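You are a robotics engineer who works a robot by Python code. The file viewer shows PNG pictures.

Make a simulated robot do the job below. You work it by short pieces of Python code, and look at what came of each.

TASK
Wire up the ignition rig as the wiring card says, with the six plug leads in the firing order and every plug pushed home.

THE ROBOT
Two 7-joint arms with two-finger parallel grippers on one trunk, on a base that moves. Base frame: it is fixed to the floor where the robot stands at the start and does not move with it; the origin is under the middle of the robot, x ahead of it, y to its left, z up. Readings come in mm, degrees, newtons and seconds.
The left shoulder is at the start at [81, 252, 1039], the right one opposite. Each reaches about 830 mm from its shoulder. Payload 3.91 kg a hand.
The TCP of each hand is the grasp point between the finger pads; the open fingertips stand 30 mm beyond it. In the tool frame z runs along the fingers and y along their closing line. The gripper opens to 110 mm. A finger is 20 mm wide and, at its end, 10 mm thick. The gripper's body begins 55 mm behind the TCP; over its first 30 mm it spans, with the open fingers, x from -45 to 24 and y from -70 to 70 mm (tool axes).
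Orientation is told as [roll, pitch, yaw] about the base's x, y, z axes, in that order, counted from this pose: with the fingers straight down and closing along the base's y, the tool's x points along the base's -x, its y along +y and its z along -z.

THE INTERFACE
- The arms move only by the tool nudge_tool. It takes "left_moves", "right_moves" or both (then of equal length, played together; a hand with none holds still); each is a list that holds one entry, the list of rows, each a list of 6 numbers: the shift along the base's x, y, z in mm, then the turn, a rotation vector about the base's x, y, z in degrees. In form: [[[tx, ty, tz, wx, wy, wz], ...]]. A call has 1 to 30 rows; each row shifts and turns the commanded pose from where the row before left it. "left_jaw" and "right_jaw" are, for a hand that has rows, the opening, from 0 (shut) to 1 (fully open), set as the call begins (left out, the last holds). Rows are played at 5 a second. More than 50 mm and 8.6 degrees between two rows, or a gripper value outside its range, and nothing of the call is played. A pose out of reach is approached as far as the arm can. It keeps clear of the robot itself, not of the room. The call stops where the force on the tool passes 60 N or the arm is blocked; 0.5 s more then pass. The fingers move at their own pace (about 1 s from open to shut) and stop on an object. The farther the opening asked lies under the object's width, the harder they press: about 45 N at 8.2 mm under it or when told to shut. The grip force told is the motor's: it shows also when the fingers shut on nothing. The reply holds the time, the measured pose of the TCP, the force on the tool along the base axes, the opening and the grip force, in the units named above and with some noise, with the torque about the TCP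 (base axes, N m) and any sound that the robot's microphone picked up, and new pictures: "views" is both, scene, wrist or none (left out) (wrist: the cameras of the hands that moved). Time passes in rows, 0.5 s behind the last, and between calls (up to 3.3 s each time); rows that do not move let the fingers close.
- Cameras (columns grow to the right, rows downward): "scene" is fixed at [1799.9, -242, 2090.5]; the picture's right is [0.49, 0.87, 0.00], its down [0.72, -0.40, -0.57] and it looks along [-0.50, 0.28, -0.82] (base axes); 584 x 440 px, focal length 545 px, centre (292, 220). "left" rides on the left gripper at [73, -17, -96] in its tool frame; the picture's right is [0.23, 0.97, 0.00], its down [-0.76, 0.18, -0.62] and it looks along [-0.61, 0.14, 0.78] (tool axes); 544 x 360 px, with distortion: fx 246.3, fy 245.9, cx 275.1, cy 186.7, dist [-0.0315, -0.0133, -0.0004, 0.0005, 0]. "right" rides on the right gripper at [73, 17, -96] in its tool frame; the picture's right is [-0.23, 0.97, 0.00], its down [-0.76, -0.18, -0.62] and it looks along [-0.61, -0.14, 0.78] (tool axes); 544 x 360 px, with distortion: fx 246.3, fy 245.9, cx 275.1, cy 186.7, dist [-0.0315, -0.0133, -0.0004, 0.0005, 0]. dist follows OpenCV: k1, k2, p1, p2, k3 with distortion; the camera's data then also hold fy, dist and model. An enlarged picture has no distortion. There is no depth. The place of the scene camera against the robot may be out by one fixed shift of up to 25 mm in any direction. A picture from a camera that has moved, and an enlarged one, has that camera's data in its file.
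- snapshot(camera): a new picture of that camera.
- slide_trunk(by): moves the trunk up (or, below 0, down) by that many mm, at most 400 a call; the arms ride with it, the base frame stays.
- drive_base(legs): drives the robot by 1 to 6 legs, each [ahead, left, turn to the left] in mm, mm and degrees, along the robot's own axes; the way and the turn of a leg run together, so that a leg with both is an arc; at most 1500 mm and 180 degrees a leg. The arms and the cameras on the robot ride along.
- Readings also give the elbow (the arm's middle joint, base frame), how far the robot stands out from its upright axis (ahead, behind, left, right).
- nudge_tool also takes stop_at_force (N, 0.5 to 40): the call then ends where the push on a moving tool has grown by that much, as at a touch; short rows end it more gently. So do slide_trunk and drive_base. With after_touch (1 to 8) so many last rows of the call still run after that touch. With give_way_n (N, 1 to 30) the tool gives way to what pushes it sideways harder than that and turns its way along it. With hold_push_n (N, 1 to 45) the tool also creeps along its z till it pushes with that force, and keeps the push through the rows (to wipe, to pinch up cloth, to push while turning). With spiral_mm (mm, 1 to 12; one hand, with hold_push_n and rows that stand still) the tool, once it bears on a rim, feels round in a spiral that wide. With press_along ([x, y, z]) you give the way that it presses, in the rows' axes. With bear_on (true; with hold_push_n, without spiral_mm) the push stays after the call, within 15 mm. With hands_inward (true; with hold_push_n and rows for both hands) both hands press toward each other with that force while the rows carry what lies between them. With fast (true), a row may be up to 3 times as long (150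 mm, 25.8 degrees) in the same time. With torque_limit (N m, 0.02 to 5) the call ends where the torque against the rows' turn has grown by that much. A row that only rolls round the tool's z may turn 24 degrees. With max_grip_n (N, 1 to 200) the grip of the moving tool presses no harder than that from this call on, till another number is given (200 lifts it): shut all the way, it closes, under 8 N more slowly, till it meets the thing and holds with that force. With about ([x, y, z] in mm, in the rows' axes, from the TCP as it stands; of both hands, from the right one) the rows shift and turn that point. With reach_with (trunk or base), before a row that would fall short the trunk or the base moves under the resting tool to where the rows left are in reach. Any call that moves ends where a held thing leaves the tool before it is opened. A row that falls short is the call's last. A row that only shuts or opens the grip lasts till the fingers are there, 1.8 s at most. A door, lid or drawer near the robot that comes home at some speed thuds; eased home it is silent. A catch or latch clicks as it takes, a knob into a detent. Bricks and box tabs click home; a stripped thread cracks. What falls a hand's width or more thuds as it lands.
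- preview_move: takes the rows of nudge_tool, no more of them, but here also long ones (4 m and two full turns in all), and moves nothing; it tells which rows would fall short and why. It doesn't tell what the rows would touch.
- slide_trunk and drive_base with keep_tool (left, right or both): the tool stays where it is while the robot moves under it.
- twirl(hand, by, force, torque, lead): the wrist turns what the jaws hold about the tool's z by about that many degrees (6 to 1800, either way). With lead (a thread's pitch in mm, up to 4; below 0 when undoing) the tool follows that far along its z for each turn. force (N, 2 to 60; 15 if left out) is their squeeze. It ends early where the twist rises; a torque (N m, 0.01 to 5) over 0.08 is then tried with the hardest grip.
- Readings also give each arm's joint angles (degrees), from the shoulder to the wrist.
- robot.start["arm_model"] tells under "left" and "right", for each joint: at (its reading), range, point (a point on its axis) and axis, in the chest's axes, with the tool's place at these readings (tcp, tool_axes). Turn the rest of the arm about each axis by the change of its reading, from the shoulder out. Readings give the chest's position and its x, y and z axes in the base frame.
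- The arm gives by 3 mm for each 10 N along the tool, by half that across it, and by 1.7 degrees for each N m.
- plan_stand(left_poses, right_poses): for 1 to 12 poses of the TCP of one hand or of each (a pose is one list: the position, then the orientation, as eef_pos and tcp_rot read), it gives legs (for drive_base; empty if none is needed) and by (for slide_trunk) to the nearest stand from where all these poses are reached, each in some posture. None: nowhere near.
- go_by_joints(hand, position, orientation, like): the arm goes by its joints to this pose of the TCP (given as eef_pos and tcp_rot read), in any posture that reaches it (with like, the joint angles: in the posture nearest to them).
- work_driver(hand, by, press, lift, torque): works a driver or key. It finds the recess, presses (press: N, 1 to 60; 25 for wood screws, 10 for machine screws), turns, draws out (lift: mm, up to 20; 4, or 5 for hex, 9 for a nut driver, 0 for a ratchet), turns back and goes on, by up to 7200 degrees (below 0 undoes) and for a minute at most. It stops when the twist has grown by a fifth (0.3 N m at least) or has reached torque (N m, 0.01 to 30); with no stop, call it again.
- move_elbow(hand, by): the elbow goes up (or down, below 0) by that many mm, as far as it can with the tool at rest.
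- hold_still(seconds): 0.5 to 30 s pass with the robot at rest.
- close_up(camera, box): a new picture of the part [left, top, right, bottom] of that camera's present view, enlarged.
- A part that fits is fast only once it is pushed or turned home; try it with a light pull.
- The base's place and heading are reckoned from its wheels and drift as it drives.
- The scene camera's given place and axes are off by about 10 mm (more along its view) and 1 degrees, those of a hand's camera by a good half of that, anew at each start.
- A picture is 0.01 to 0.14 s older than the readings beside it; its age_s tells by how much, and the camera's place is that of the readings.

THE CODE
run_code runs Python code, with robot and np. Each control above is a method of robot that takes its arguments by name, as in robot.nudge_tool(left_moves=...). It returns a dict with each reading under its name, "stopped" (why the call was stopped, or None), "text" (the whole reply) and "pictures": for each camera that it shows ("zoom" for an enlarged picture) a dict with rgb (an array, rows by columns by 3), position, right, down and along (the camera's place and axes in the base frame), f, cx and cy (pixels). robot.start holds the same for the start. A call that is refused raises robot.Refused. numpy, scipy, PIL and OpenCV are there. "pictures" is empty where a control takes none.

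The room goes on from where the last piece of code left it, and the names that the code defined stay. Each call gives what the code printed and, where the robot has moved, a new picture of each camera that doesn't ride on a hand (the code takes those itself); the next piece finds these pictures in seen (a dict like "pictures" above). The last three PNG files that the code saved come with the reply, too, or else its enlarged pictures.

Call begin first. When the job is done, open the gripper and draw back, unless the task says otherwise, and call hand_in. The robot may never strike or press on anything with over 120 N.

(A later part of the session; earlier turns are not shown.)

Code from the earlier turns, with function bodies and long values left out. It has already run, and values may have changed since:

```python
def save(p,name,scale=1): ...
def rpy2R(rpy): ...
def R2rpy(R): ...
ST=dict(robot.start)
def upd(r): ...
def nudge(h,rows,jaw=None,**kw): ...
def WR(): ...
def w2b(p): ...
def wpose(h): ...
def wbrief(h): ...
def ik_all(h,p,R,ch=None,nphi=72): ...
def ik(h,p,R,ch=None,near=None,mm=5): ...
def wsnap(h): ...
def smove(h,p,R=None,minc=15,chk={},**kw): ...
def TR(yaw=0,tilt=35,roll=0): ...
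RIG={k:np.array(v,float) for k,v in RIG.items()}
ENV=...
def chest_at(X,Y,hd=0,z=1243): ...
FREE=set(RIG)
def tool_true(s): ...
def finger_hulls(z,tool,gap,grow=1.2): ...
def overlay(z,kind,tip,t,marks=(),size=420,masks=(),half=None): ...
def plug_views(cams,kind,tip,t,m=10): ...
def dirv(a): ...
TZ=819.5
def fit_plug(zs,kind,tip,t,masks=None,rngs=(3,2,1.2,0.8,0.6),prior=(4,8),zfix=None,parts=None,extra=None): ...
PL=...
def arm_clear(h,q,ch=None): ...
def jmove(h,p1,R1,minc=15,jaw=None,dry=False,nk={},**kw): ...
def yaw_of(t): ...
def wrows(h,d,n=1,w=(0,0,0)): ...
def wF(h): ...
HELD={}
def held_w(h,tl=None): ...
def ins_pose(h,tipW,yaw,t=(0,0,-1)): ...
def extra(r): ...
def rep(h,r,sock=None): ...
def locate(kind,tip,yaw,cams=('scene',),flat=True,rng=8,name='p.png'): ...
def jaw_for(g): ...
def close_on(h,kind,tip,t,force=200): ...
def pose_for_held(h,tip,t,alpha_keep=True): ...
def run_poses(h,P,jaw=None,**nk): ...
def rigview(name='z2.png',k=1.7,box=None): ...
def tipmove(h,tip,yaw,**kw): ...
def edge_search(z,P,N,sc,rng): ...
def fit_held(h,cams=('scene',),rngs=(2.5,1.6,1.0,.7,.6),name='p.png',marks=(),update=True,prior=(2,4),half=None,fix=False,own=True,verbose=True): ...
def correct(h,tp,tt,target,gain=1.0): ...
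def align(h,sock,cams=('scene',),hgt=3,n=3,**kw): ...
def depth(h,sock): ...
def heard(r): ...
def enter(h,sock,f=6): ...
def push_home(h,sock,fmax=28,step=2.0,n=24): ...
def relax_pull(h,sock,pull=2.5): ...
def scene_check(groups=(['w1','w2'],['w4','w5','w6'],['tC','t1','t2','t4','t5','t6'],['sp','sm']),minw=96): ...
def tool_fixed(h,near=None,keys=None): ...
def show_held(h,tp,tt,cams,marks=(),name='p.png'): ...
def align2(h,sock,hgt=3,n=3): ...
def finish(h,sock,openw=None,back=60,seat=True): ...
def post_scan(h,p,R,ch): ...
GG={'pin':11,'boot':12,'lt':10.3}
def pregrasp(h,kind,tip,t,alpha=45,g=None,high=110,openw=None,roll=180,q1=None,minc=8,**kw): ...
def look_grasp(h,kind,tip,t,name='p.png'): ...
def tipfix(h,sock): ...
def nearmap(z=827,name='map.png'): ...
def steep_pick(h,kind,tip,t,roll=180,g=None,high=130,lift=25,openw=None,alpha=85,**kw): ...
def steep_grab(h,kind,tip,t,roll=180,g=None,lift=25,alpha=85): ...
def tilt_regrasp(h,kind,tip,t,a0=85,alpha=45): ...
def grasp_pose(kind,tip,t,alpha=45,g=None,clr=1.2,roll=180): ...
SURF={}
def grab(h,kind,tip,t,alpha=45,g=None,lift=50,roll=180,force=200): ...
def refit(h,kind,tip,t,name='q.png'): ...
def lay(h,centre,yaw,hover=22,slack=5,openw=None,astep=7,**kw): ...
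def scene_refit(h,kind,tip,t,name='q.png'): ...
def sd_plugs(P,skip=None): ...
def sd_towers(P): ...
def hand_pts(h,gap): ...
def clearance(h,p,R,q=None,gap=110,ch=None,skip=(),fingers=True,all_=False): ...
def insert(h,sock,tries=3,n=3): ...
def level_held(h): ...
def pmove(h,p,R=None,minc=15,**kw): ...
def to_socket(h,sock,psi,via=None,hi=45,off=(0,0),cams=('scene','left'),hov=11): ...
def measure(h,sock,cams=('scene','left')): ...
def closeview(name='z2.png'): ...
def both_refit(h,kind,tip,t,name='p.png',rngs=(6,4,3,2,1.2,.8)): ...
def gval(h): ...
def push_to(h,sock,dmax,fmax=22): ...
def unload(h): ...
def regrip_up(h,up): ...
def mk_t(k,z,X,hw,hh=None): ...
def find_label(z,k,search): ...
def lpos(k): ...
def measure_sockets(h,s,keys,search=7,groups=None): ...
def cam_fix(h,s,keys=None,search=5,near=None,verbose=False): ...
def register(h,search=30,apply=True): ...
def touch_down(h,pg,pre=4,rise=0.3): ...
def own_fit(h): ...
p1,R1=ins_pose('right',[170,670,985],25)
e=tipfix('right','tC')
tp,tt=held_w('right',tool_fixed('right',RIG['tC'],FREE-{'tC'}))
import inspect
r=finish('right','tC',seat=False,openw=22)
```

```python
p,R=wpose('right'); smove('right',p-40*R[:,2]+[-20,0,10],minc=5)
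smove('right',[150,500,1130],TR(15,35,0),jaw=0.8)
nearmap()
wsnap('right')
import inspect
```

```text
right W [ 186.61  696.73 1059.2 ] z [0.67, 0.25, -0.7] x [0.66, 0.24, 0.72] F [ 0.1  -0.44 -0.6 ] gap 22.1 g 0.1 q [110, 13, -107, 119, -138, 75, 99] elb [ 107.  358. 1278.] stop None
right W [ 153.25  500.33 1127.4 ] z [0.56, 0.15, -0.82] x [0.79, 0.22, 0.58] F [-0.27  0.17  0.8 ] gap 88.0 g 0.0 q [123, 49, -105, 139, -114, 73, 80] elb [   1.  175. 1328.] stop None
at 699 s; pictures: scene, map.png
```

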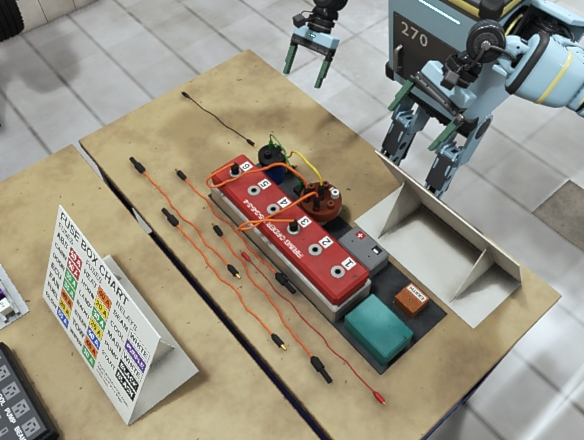

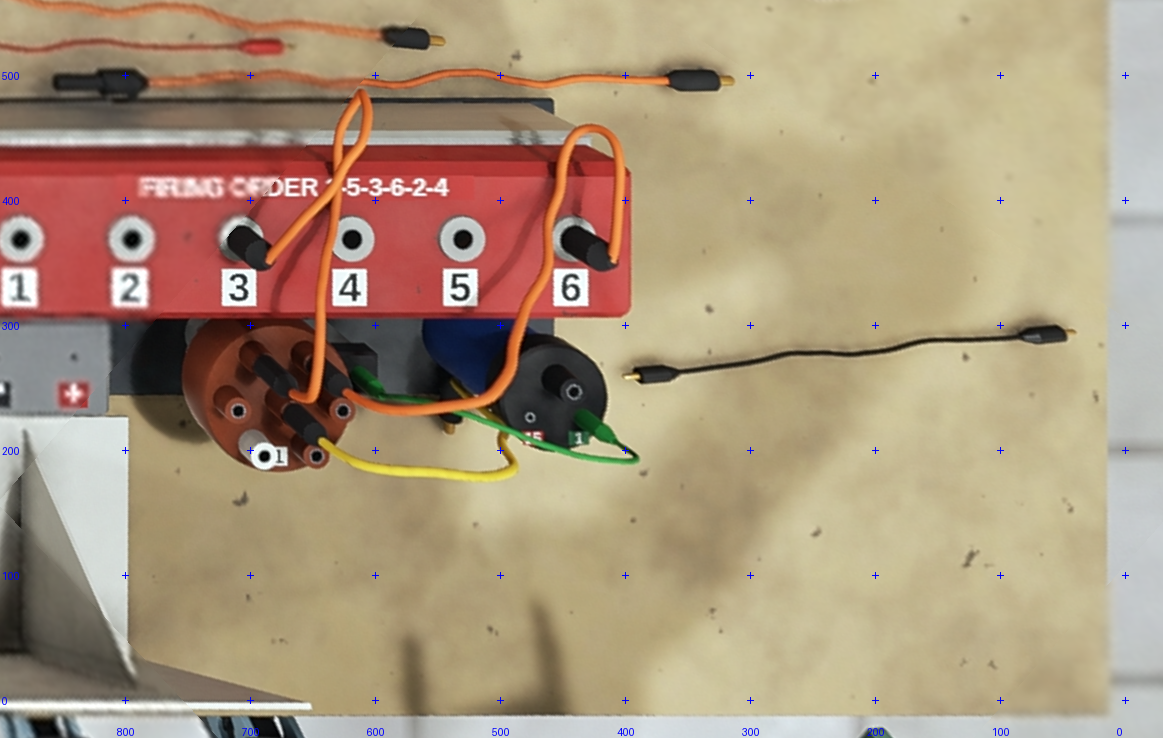

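```python
r=robot.snapshot(camera='right')
from PIL import Image
im=Image.fromarray(r['pictures']['right']['rgb']); im.resize((1088,720),Image.LANCZOS).save('r.png')
```

```text
at 699 s; pictures: r.png
```

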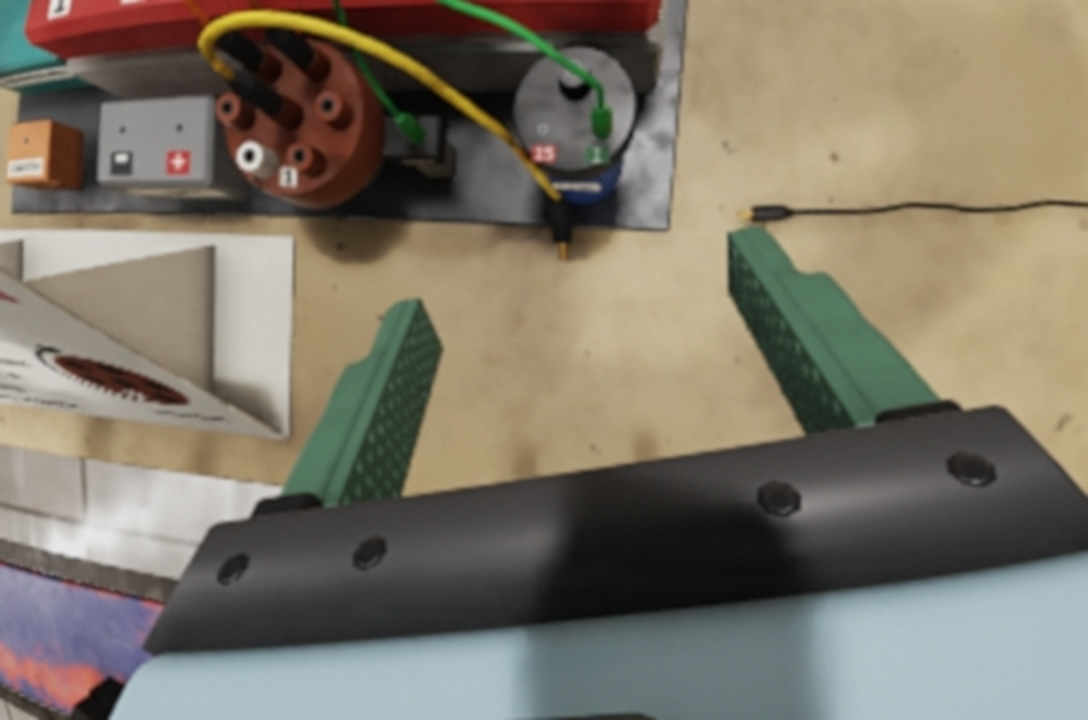

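```python
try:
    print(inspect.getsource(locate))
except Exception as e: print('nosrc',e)
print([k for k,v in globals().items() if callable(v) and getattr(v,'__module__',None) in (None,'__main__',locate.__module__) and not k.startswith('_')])
print(PL); print(ENV)
res=locate('pin',[218,540],180,cams=('scene','right','left'),flat=False)
print(res)
```

```text
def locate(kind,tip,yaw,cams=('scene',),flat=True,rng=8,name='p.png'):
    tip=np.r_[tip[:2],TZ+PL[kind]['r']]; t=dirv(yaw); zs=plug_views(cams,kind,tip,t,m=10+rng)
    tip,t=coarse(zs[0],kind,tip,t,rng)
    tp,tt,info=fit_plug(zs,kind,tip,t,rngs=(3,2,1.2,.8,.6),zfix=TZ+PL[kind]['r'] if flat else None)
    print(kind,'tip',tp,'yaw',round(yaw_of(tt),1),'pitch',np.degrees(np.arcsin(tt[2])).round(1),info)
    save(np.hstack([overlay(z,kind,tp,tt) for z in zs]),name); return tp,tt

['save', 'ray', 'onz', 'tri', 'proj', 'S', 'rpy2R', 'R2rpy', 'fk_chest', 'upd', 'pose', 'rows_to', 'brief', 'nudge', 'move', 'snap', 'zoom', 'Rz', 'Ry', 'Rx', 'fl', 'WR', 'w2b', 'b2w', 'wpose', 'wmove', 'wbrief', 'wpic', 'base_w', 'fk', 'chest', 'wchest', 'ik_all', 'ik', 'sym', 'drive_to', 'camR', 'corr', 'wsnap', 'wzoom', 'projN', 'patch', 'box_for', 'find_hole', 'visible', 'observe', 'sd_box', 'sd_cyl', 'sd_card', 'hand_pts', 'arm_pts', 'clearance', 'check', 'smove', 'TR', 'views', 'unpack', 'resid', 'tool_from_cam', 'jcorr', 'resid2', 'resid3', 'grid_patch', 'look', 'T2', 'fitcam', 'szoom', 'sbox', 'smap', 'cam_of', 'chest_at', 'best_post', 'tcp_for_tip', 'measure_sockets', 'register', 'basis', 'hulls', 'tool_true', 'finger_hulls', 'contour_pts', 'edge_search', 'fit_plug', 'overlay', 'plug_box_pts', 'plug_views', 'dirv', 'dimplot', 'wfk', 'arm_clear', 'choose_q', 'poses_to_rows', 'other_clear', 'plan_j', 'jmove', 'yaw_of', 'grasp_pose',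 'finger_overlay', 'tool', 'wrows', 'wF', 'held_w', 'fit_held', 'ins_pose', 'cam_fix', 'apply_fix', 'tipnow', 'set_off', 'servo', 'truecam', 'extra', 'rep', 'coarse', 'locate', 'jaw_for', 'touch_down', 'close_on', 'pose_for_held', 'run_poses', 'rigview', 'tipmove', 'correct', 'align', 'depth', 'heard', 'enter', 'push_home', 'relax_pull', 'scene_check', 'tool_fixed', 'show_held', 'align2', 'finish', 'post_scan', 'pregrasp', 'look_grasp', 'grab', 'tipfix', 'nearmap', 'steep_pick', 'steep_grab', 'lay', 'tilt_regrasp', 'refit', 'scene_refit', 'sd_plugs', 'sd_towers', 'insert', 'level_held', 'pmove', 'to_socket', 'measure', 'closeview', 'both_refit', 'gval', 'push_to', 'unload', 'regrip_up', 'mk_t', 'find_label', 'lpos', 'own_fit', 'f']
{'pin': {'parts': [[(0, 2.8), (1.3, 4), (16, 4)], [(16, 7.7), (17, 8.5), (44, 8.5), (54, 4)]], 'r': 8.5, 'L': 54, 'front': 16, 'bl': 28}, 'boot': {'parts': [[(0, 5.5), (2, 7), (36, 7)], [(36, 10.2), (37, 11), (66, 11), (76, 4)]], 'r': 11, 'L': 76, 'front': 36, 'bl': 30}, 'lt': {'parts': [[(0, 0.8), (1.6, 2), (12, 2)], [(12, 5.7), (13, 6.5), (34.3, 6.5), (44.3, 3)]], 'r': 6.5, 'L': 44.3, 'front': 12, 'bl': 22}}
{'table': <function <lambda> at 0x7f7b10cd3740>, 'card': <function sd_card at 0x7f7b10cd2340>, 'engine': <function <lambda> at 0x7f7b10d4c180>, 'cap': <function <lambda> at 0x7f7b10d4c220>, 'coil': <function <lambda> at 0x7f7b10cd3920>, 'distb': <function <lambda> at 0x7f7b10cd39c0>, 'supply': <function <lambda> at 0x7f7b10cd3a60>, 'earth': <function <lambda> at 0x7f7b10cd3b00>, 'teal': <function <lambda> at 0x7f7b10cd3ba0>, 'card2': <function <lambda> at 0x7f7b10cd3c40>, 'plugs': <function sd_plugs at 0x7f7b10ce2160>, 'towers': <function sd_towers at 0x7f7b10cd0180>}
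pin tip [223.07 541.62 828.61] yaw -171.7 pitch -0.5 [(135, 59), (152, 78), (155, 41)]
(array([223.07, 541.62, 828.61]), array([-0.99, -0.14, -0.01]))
at 699 s; pictures: p.png
```

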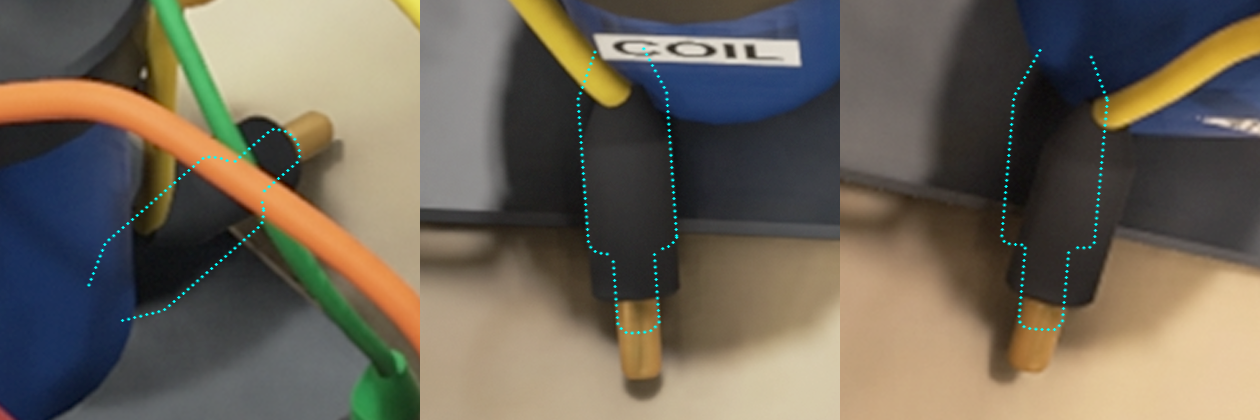

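```python
print(GG,SURF)
tip=np.array([208,541,825.5]); t=dirv(-176)*np.cos(np.radians(12))+np.array([0,0,-np.sin(np.radians(12))])
zs=plug_views(('scene','right','left'),'pin',tip,t,m=14)
tp,tt,info=fit_plug(zs,'pin',tip,t,rngs=(5,4,3,2,1.2,.8,.6))
print(tp,yaw_of(tt),np.degrees(np.arcsin(tt[2])),info)
save(np.hstack([overlay(z,'pin',tp,tt) for z in zs]),'p.png')
```

```text
{'pin': 11, 'boot': 12, 'lt': 10.3} {}
[214.51 540.64 825.2 ] -173.40045624547525 -16.670168279076712 [(122, 50), (157, 149), (150, 120)]
at 699 s; pictures: p.png
```

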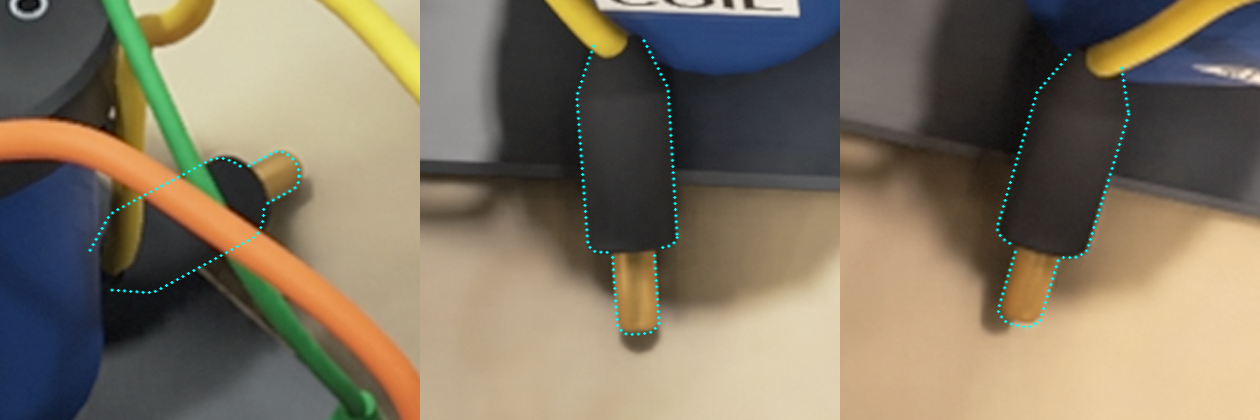

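```python
ytip,yt=tp.copy(),tt.copy()
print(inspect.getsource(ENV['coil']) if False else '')
def sq_pose(tip,t,tau,g=12,clr=1.5,ztab=None):
    R=TR(yaw_of(-t),tau,0); c=tip-t*(16+g)   # point on the plug's axis
    # fingertip centre 4 mm beyond the axis
    return c+R[:,2]*3.0-30*R[:,2],R
for tau in (17,22,27,32):
    pg,Rg=sq_pose(ytip,yt,tau)
    print(tau,clearance(h:='right',pg,Rg,gap=30,all_=True),'cam',pg+Rg@np.array([73,17,-96]),'low',min((pg+Rg@np.array([x,0,30]))[2] for x in(-10,10)))
    HELD['right']=dict(kind='pin',tip=Rg.T@(ytip-pg),t=Rg.T@yt)
    for psi in (-40,-20,80,90,100):
        p1,R1=ins_pose('right',RIG['coil']-[0,0,16],psi)
        print('   ',psi,clearance('right',p1,R1,gap=22),[ (Yb,post_scan('right',p1,R1,chest_at(-238,Yb))) for Yb in (654,500)])
del HELD['right']
rigview()
```

```text
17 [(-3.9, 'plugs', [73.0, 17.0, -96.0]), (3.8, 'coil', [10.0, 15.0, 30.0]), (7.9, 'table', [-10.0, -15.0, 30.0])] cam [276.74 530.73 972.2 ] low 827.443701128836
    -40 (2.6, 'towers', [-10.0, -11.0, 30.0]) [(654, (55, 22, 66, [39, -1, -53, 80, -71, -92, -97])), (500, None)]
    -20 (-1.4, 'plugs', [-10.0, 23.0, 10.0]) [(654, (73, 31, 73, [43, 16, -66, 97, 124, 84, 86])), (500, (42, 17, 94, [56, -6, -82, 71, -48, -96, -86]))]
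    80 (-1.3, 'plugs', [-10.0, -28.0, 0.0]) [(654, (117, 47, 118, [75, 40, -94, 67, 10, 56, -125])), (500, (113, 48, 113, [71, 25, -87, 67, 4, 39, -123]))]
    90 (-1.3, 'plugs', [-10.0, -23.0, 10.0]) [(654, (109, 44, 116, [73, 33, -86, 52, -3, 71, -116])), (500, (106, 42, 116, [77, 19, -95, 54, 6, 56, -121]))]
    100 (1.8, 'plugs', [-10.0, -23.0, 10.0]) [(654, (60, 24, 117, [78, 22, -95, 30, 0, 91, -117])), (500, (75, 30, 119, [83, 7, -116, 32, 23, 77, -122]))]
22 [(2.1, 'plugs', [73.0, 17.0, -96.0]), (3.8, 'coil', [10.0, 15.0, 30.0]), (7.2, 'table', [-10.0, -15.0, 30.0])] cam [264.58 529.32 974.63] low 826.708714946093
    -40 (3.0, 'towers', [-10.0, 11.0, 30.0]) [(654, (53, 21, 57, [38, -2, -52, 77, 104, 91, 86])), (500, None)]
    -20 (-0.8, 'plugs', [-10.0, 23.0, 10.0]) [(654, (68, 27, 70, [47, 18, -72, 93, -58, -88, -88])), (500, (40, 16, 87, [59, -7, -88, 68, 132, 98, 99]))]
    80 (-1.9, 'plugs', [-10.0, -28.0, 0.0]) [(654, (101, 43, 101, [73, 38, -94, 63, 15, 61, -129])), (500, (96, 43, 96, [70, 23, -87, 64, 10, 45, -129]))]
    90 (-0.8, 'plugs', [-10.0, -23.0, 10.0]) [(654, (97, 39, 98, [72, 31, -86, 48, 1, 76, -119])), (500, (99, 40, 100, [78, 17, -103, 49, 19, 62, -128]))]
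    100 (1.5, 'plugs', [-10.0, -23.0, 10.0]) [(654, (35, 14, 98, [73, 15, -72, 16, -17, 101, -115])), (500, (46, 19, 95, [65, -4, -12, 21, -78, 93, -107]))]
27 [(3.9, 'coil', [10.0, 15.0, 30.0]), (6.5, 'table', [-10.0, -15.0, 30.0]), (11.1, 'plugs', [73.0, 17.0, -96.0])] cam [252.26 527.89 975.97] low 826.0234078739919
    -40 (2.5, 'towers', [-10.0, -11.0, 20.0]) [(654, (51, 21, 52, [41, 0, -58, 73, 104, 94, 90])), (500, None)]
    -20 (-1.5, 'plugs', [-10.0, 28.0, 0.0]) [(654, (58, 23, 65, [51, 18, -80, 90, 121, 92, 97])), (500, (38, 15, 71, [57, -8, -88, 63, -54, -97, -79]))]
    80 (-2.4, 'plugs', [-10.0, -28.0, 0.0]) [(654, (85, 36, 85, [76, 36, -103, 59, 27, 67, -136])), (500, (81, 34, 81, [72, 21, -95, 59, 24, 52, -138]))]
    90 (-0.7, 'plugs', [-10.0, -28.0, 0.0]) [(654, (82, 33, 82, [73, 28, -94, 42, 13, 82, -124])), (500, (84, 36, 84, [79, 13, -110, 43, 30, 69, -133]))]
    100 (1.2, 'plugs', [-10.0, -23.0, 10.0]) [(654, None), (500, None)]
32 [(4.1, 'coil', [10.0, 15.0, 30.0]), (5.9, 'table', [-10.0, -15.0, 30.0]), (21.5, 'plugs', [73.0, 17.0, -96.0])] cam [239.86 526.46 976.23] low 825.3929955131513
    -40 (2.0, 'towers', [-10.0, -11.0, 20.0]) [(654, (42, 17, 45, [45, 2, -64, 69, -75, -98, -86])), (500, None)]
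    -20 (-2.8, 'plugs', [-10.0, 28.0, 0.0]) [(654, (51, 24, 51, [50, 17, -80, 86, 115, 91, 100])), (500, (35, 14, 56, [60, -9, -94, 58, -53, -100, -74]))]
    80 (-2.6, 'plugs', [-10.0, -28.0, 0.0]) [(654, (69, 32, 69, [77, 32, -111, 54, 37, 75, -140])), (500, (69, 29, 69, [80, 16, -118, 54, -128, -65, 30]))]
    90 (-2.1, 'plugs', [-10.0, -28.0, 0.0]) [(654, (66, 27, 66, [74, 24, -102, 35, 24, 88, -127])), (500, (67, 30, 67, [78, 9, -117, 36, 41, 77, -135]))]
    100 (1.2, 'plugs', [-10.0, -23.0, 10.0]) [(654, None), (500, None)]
at 699 s; pictures: z2.png
```

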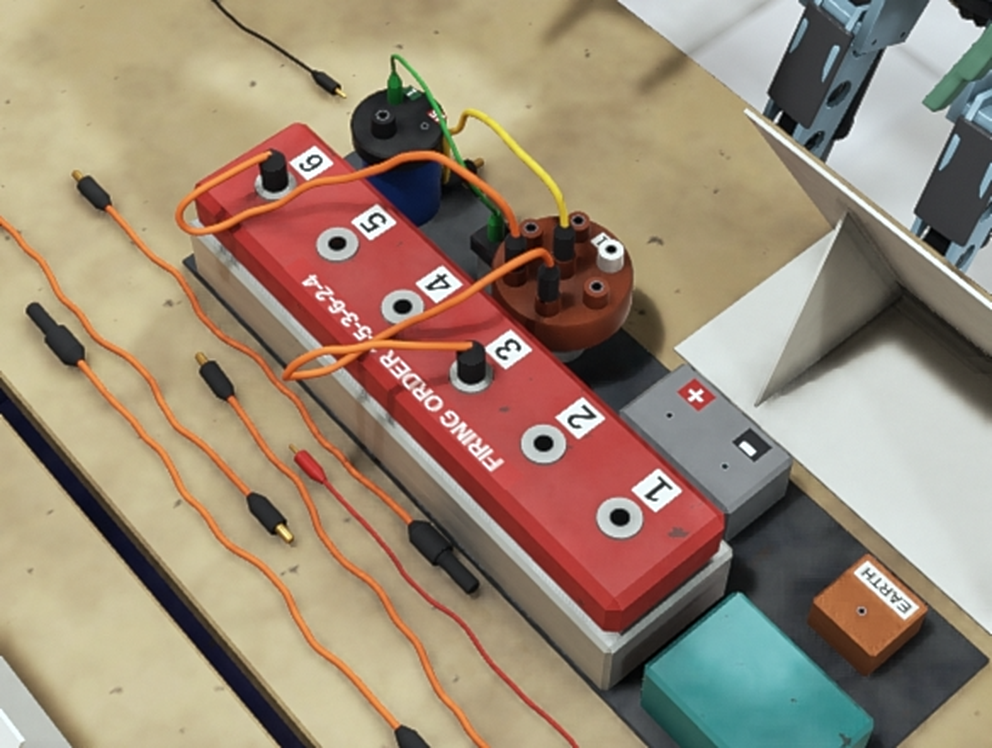

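```python
h='right'
def sq_pose(tip,t,tau,g=10,beyond=6):
    R=TR(yaw_of(-t),tau,0); c=tip-t*(16+g)
    return c+R[:,2]*beyond-30*R[:,2],R
pg,Rg=sq_pose(ytip,yt,32)
print(clearance(h,pg,Rg,gap=28,all_=True))
HELD[h]=dict(kind='pin',tip=Rg.T@(ytip-pg),t=Rg.T@yt)
for yw in (120,105,90,75):
    t2=dirv(yw); tip2=np.r_[np.array([195,590])+30*t2[:2],TZ+8.5]
    p1,R1=pose_for_held(h,tip2,t2); 
    p2,R2=grasp_pose('pin',tip2,t2,45,g=11)
    print(yw,post_scan(h,p1,R1,chest_at(-238,654)),clearance(h,p1,R1,gap=22,skip=('table',)),'| 45:',post_scan(h,p2,R2,chest_at(-238,654)),clearance(h,p2,R2,gap=30,skip=('table',)))
del HELD[h]
print(jmove(h,pg-90*Rg[:,2],Rg,dry=True,gap=28))
```

```text
[(2.8, 'table', [-10.0, -14.0, 30.0]), (4.6, 'coil', [10.0, 14.0, 30.0]), (21.0, 'plugs', [73.0, 17.0, -96.0])]
120 (84, 34, 120, [89, 11, -109, 91, 67, -81, -34]) (30.6, 'cap', [-24.0, -70.0, -85.0]) | 45: (52, 51, 52, [79, 29, -96, 73, -56, 61, 85]) (-32.7, 'coil', [24.0, -58.0, -85.0])
105 (80, 32, 114, [89, 10, -108, 87, 71, -83, -22]) (25.7, 'cap', [-24.0, -70.0, -85.0]) | 45: (84, 44, 84, [78, 35, -97, 83, 120, -47, -80]) (-26.6, 'coil', [24.0, -70.0, -70.0])
90 (78, 31, 108, [89, 9, -108, 83, 75, -84, -11]) (17.2, 'distb', [-24.0, -70.0, -55.0]) | 45: (112, 48, 112, [70, 40, -89, 93, -79, 39, 124]) (-7.9, 'coil', [0.0, -70.0, -55.0])
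75 (78, 31, 100, [89, 8, -108, 79, 80, -84, 0]) (14.8, 'coil', [24.0, -70.0, -55.0]) | 45: (106, 42, 135, [75, 43, -99, 102, 78, -24, -21]) (4.8, 'coil', [-24.0, -70.0, -55.0])
{'ok': True, 'clear': (52.1, 'coil', [10.0, 14.0, 30.0]), 'other': 279, 'margin': 6, 'jump': 7, 'q1': [98, 34, -117, 123, -143, 70, 99], 'n': 6}
{'ok': True, 'clear': (52.1, 'coil', [10.0, 14.0, 30.0]), 'other': 279, 'margin': 6, 'jump': 7, 'q1': [98, 34, -117, 123, -143, 70, 99], 'n': 6}
at 699 s; pictures: none, as the robot has not moved
```

```python
HELD[h]=dict(kind='pin',tip=Rg.T@(ytip-pg),t=Rg.T@yt)
for c,yw in (((150,615),60),((155,610),50),((160,600),60)):
    t2=dirv(yw); tip2=np.r_[np.array(c)+30*t2[:2],TZ+8.5]
    p1,R1=pose_for_held(h,tip2,t2); 
    p2,R2=grasp_pose('pin',tip2,t2,45,g=11)
    print(c,yw,post_scan(h,p1,R1,chest_at(-238,654)),clearance(h,p1,R1,gap=22,skip=('table',)),'| 45:',post_scan(h,p2,R2,chest_at(-238,654)),clearance(h,p2,R2,gap=30,skip=('table',)))
del HELD[h]
print({k:v['range'] for k,v in enumerate(robot.start['arm_model']['right']['joints'])} if 'joints' in robot.start['arm_model']['right'] else robot.start['arm_model']['right'].keys())
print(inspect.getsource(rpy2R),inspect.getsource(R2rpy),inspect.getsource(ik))
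pa=np.array([120,480,1100.]); Ra=TR(7,32,0)
print(ik(h,pa,Ra,near=np.array([110,35,-110,130,50,-70,-90])))
```

```text
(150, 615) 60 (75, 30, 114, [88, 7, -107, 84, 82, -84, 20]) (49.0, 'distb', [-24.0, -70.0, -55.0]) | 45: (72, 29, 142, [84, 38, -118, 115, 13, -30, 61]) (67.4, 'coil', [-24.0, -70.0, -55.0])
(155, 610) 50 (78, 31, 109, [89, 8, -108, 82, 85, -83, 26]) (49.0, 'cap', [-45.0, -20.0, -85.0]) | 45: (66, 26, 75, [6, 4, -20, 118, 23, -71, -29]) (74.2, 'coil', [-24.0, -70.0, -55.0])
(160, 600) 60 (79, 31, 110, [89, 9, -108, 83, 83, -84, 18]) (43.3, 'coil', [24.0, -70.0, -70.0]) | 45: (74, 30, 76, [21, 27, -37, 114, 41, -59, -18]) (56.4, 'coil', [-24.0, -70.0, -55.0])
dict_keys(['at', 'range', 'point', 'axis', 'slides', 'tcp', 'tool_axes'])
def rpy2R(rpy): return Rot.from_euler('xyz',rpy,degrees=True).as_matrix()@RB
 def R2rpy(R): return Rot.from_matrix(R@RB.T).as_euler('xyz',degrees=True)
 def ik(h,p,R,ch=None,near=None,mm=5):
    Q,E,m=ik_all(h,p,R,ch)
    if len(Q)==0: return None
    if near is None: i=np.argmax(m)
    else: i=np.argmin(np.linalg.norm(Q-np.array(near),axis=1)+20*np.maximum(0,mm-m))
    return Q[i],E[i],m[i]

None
at 699 s; pictures: none, as the robot has not moved
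```

```python
print(robot.start['arm_model']['right']['range']); print(ST['right_joint angles'])
for pa in ([150,500,1080.],[170,520,1050],[200,450,1080]):
    Q,E,m=ik_all(h,np.array(pa),Ra,nphi=48)
    print(pa,len(Q))
    for sgn in (1,-1):
        i=[k for k in np.argsort(-m) if np.sign(Q[k][5])==sgn][:3]
        for k in i: print('   ',Q[k].round(),round(m[k]),round(arm_clear(h,Q[k],None)))
Q,E,m=ik_all(h,pg,Rg,nphi=48)
for sgn in (1,-1):
    i=[k for k in np.argsort(-m) if np.sign(Q[k][5])==sgn][:4]
    for k in i: print('   ',Q[k].round(),round(m[k]),round(arm_clear(h,Q[k],None)))
```

```text
[[-66.0, 170.0], [-23.0, 147.0], [-147.0, 147.0], [2.0, 144.0], [-164.0, 164.0], [-115.0, 115.0], [-172.0, 172.0]]
[123.0, 49.4, -104.6, 139.0, -114.1, 72.6, 80.2]
[150, 500, 1080.0] 30
    [ 130.   41. -122.  138. -119.   66.   97.] 6 338
    [ 144.   33. -136.  138. -118.   54.  105.] 6 345
    [ 138.   37. -130.  138. -118.   60.  101.] 6 341
    [ 144.   33. -136.  138.   62.  -54.  -75.] 6 345
    [ 138.   37. -130.  138.   62.  -60.  -79.] 6 341
    [ 130.   41. -122.  138.   61.  -66.  -83.] 6 338
[170, 520, 1050] 34
    [  88.   43.  -83.  133. -130.   90.   81.] 11 283
    [  97.   43.  -92.  133. -128.   85.   85.] 11 287
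    [ 106.   42. -102.  133. -126.   79.   89.] 11 291
    [ 129.   34. -127.  133.   57.  -62.  -78.] 11 302
    [ 135.   29. -133.  133.   57.  -56.  -73.] 11 306
    [ 114.   40. -111.  133.   56.  -73.  -86.] 11 295
[200, 450, 1080] 34
    [ 129.   50. -123.  130. -117.   62.   81.] 14 325
    [ 120.   53. -112.  130. -118.   68.   77.] 14 321
    [ 137.   46. -132.  130. -116.   55.   85.] 14 328
    [ 137.   46. -132.  130.   64.  -55.  -95.] 14 328
    [ 129.   50. -123.  130.   63.  -62.  -99.] 14 325
    [ 120.   53. -112.  130.   62.  -68. -103.] 14 321
    [  97.   25. -127.  105. -146.   56.  104.] 18 133
    [  91.   28. -120.  105. -147.   59.   98.] 17 133
    [  85.   30. -112.  105. -149.   62.   92.] 15 132
    [  79.   32. -104.  105. -150.   65.   86.] 14 132
    [  79.   32. -104.  105.   30.  -65.  -94.] 39 132
    [  72.   33.  -96.  105.   28.  -68. -100.] 39 132
    [  59.   33.  -78.  105.   23.  -74. -111.] 39 132
    [  66.   33.  -87.  105.   26.  -71. -106.] 39 132
at 699 s; pictures: none, as the robot has not moved
```

```python
def flipq(q):
    q=np.array(q,float).copy(); q[4]=(q[4]+360)%360-180; q[5]=-q[5]; q[6]=(q[6]+360)%360-180; return q
def gojoints(h,p,R,like):
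    r=upd(robot.go_by_joints(hand=h,position=[float(x) for x in w2b(np.array(p,float))],orientation=[float(x) for x in R2rpy(WR()@R)],like=[float(x) for x in like])); wbrief(h); return r
smove(h,[200,400,1180],TR(7,40,0),jaw=jaw_for(28))
q=flipq(ST['right_joint angles']); print(q)
r=gojoints(h,[200,400,1180],TR(7,40,0),q); print(r['text'][:300])
```

```text
right W [ 196.09  400.23 1180.8 ] z [0.63, 0.08, -0.77] x [0.77, 0.09, 0.64] F [-0.37  0.6   0.7 ] gap 28.5 g 0.0 q [132, 66, -102, 134, -107, 73, 65] elb [ -68.  111. 1308.] stop None
[ 132.5   65.6 -102.2  133.7   73.2  -73.3 -115.1]
right W [ 199.82  401.2  1179.9 ] z [0.64, 0.08, -0.76] x [0.76, 0.09, 0.65] F [-0.36 -0.63  0.9 ] gap 28.5 g 0.0 q [128, 66, -99, 133, 71, -74, -115] elb [ -66.  114. 1301.] stop None
clock: 705.4
left_eef_pos: [1195.9, 380.4, 1268.9]
left_tcp_rot: [13.4, 32.7, 110.0]
left_force: [0.7, -0.6, -0.1]
left_ft_torque: [0.0, -0.04, -0.03]
left_finger_gap: 109.8
left_grasp_force: 0.1
left_joint angles: [132.3, 61.5, -86.6, 124.2, 92.3, -82.0, -112.0]
left_elbow: [1423.4, 686.1, 1329.0]
at 705 s; pictures: scene
```

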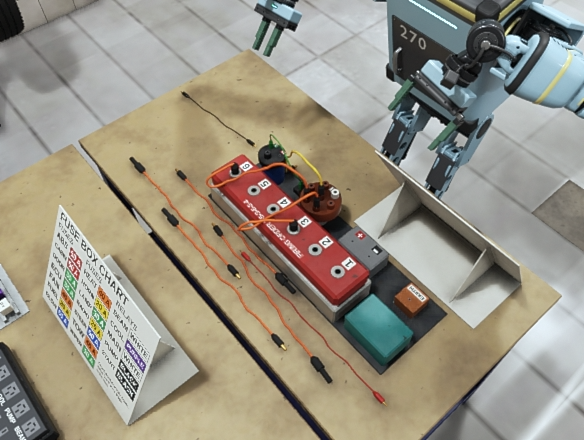

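```python
jmove(h,pg-130*Rg[:,2]+[-20,0,0],Rg,gap=28)
smove(h,pg-28*Rg[:,2],Rg,minc=8,step=20); robot.hold_still(seconds=.5)
s=wsnap(h); tl=tool_true(s); zs=plug_views(('scene','right','left'),'pin',ytip,yt,m=14); masks=[finger_hulls(z,tl,ST['right_finger_gap'],2) for z in zs]
tp,tt,info=fit_plug(zs[1:2],'pin',ytip,yt,masks[1:2],rngs=(4,3,2,1.2,.8),prior=(2,2))
print(tp-ytip,yaw_of(tt),info,'in tool',tl[1].T@(tp-26*tt-tl[0]), 'prior',tl[1].T@(ytip-26*yt-tl[0]))
save(np.hstack([overlay(z,'pin',tp,tt,masks=m) for z,m in zip(zs,masks)]),'p.png'); save(s,'r.png',2)
```

```text
right W [138.91 531.69 965.4 ] z [0.52, 0.06, -0.85] x [0.84, 0.1, 0.53] F [ 0.03 -0.31  0.1 ] gap 28.5 g 0.1 q [102, 37, -112, 135, 40, -79, -78] elb [  68.  225. 1219.] stop None
right W [211.51 540.97 874.1 ] z [0.52, 0.06, -0.85] x [0.84, 0.1, 0.53] F [ 0.78 -0.18  0.  ] gap 28.5 g 0.1 q [93, 32, -115, 112, 33, -65, -84] elb [  72.  254. 1170.] stop None
[ 1.01 -0.68  0.77] -173.3247373942886 [(159, 137)] in tool [ 2.51  1.46 49.64] prior [ 1.14  0.71 50.46]
at 710 s; pictures: scene, p.png, r.png
```

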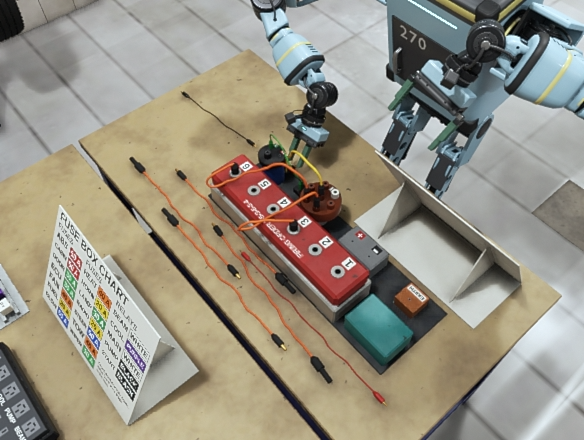

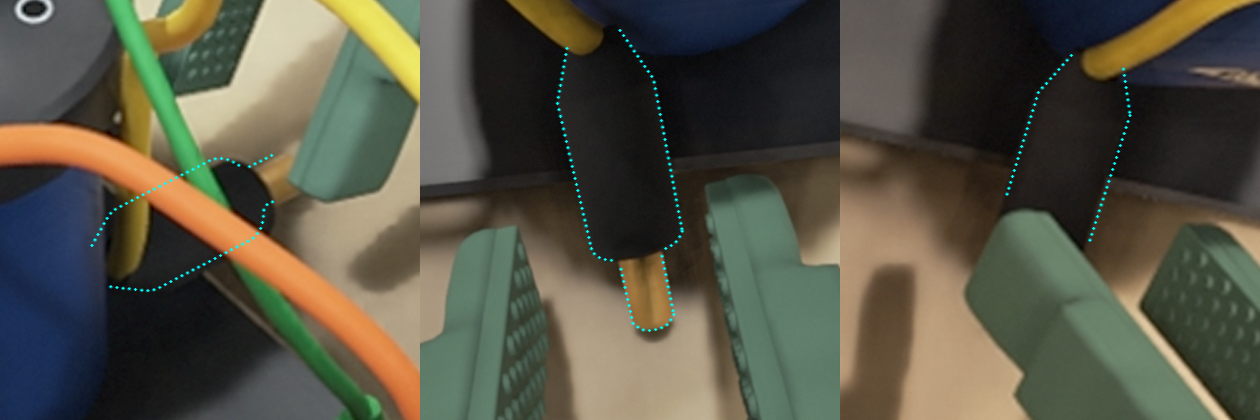

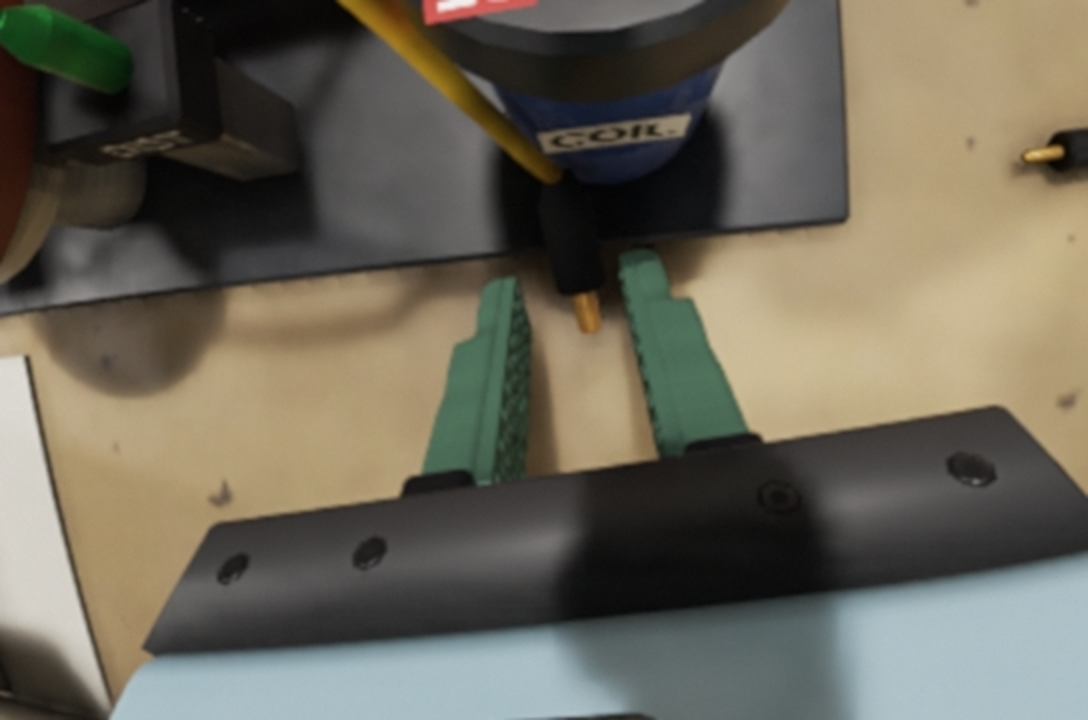

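```python
p,R=wpose(h); d=R@np.array([1.8,1.1,18]); nudge(h,wrows(h,d,3)+[[0]*6],stop_at_force=4); print(ST['stopped'])
r=nudge(h,wrows(h,R[:,2]*8.5,8),stop_at_force=3); print(r['stopped'],wF(h))
if r['stopped']: nudge(h,wrows(h,[0,0,0.4]))
nudge(h,[[0]*6]*2,jaw=0.0,max_grip_n=200)
s=wsnap(h); tl=tool_true(s); a=tl[1].T@yt; a[1]=0; a/=np.linalg.norm(a); c=tl[1].T@((ytip+tp)/2-tl[0]); c[1]=0
HELD[h]=dict(kind='pin',tip=c,t=a); print(HELD[h],ST['right_finger_gap'],wF(h))
nudge(h,wrows(h,[-10,0,14],3)+wrows(h,[-40,15,10],4)+[[0]*6]); wbrief(h)
tp,tt=fit_held(h,('scene','left'),rngs=(3,2,1.2,.8,.6),prior=(3,3))
```

```text
None
None [-0.04 -0.61  0.6 ]
{'kind': 'pin', 'tip': array([-22.68,   0.  ,  16.33]), 't': array([-0.96,  0.  , -0.26])} 15.0 [-0.45 -0.61 -0.8 ]
right W [177.14 557.25 877.8 ] z [0.53, 0.06, -0.85] x [0.84, 0.09, 0.53] F [-0.74 -0.95 -0.4 ] gap 15.0 g 45.6 q [92, 30, -116, 118, 31, -71, -79] elb [  77.  263. 1165.] stop None
held right tip [-23.67  -0.38  16.72] t [-97.36  -0.19 -22.81] d [-0.99 -0.38  0.39] | tilt [-53.89  -6.  ] [(24, 15), (35, 34), (86, 50)]
at 715 s; pictures: scene, p.png
```

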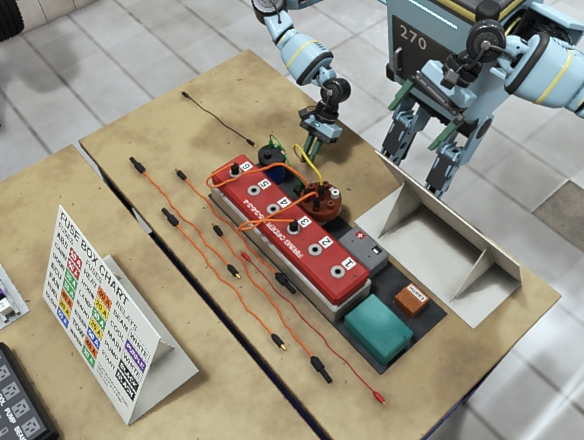

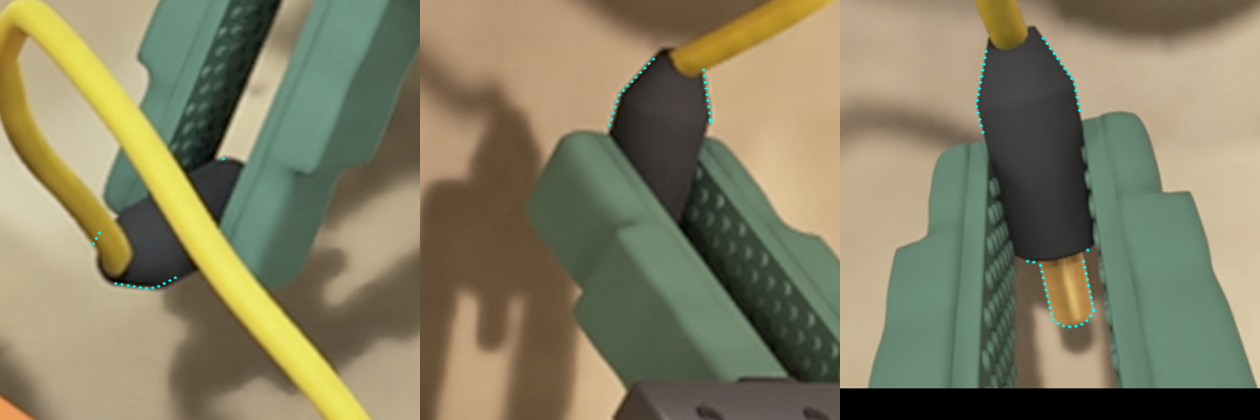

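```python
level_held(h)
for c,yw,z in (((175,575),150,25),((165,595),105,20),((160,600),65,14)):
    t2=dirv(yw); tip2=np.r_[np.array(c)+30*t2[:2],TZ+8.5]
    p1,R1=pose_for_held(h,tip2,t2); smove(h,p1+[0,0,z],R1,minc=8,step=20,astep=6,stop_at_force=5)
save(wsnap('left'),'l.png',2); save(wsnap('right'),'r.png',2); closeview()
```

```text
right W [165.86 579.87 873.3 ] z [0.19, -0.12, -0.97] x [0.85, -0.48, 0.23] F [ 0.94  0.08 -0.6 ] gap 15.0 g 44.7 q [86, 22, -102, 105, 58, -83, -61] elb [  86.  308. 1141.] stop None
right W [161.23 605.84 870.9 ] z [0.06, -0.22, -0.97] x [0.25, -0.94, 0.23] F [ 0.26  0.25 -0.3 ] gap 15.0 g 45.2 q [81, 14, -95, 95, 62, -94, -22] elb [  85.  351. 1111.] stop None
right W [163.47 609.62 865.  ] z [-0.09, -0.21, -0.97] x [-0.42, -0.88, 0.23] F [-0.25  0.68 -0.3 ] gap 15.1 g 44.6 q [76, 12, -88, 87, 66, -98, 10] elb [  78.  359. 1087.] stop None
at 721 s; pictures: scene, l.png, r.png, z2.png
```

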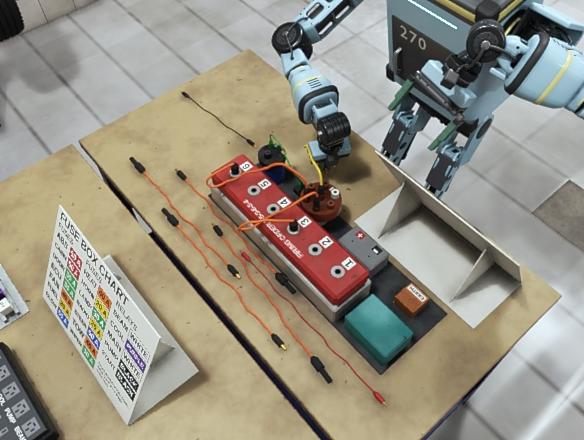

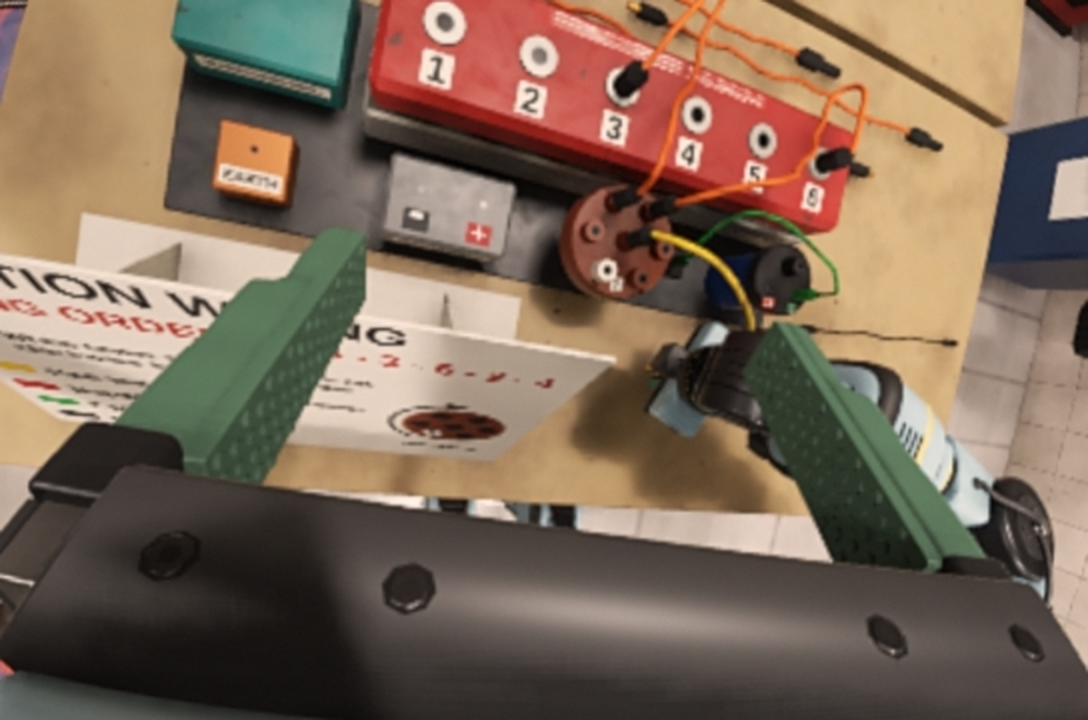

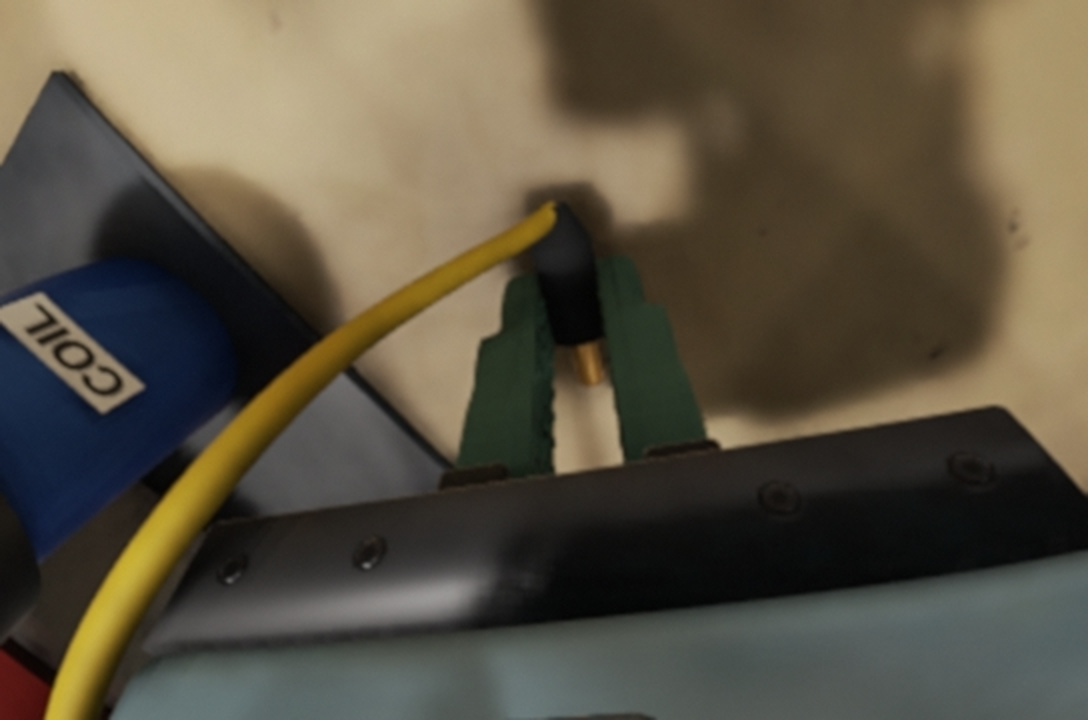

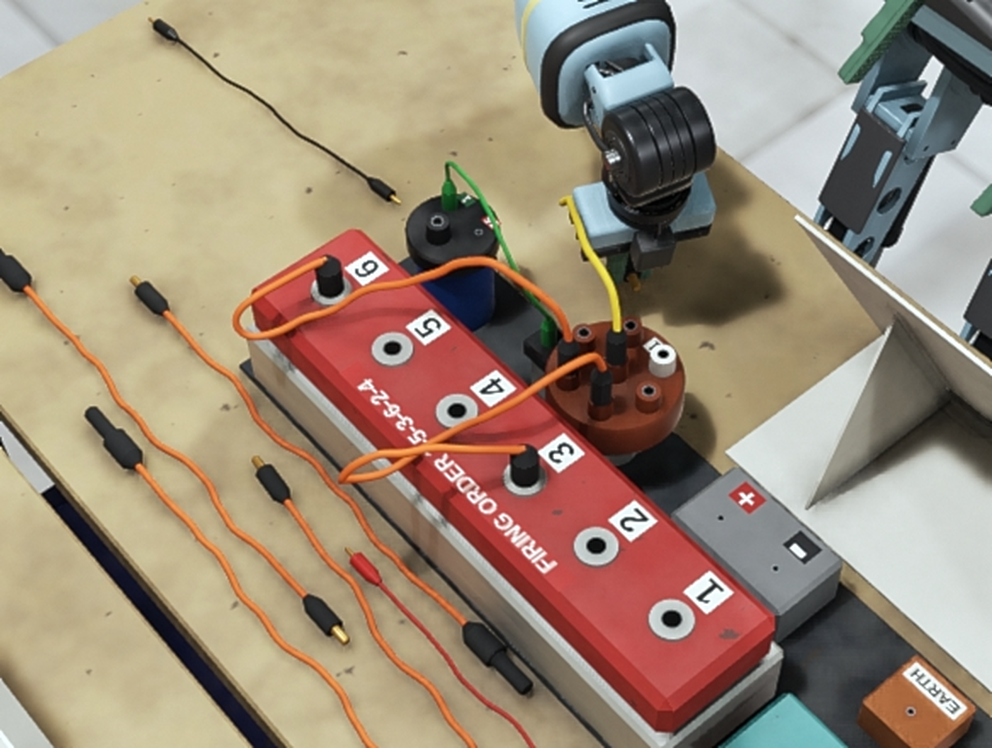

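```python
touch_down(h,p1); nudge(h,[[0]*6]*2,jaw=jaw_for(24)); del HELD[h]
tipL,tL=refit(h,'pin',tip2,t2)
nudge(h,wrows(h,[0,0,22],3)+wrows(h,[-40,30,25],5)+wrows(h,[-20,0,80],4)+[[0]*6]); wbrief(h)
save(wsnap('right'),'r.png',2); closeview()
```

```text
touch True [1.5  0.1  1.82] F [ 0.65  0.57 -0.3 ]
refit [167.17 623.65 828.  ] 72.4 [(159, 37)]
right W [104.53 640.16 979.  ] z [-0.09, -0.2, -0.97] x [-0.41, -0.88, 0.22] F [ 0.49 -0.12  0.  ] gap 24.1 g 0.0 q [93, 11, -92, 104, 86, -100, 28] elb [ 109.  368. 1179.] stop None
at 727 s; pictures: scene, q.png, r.png, z2.png
```

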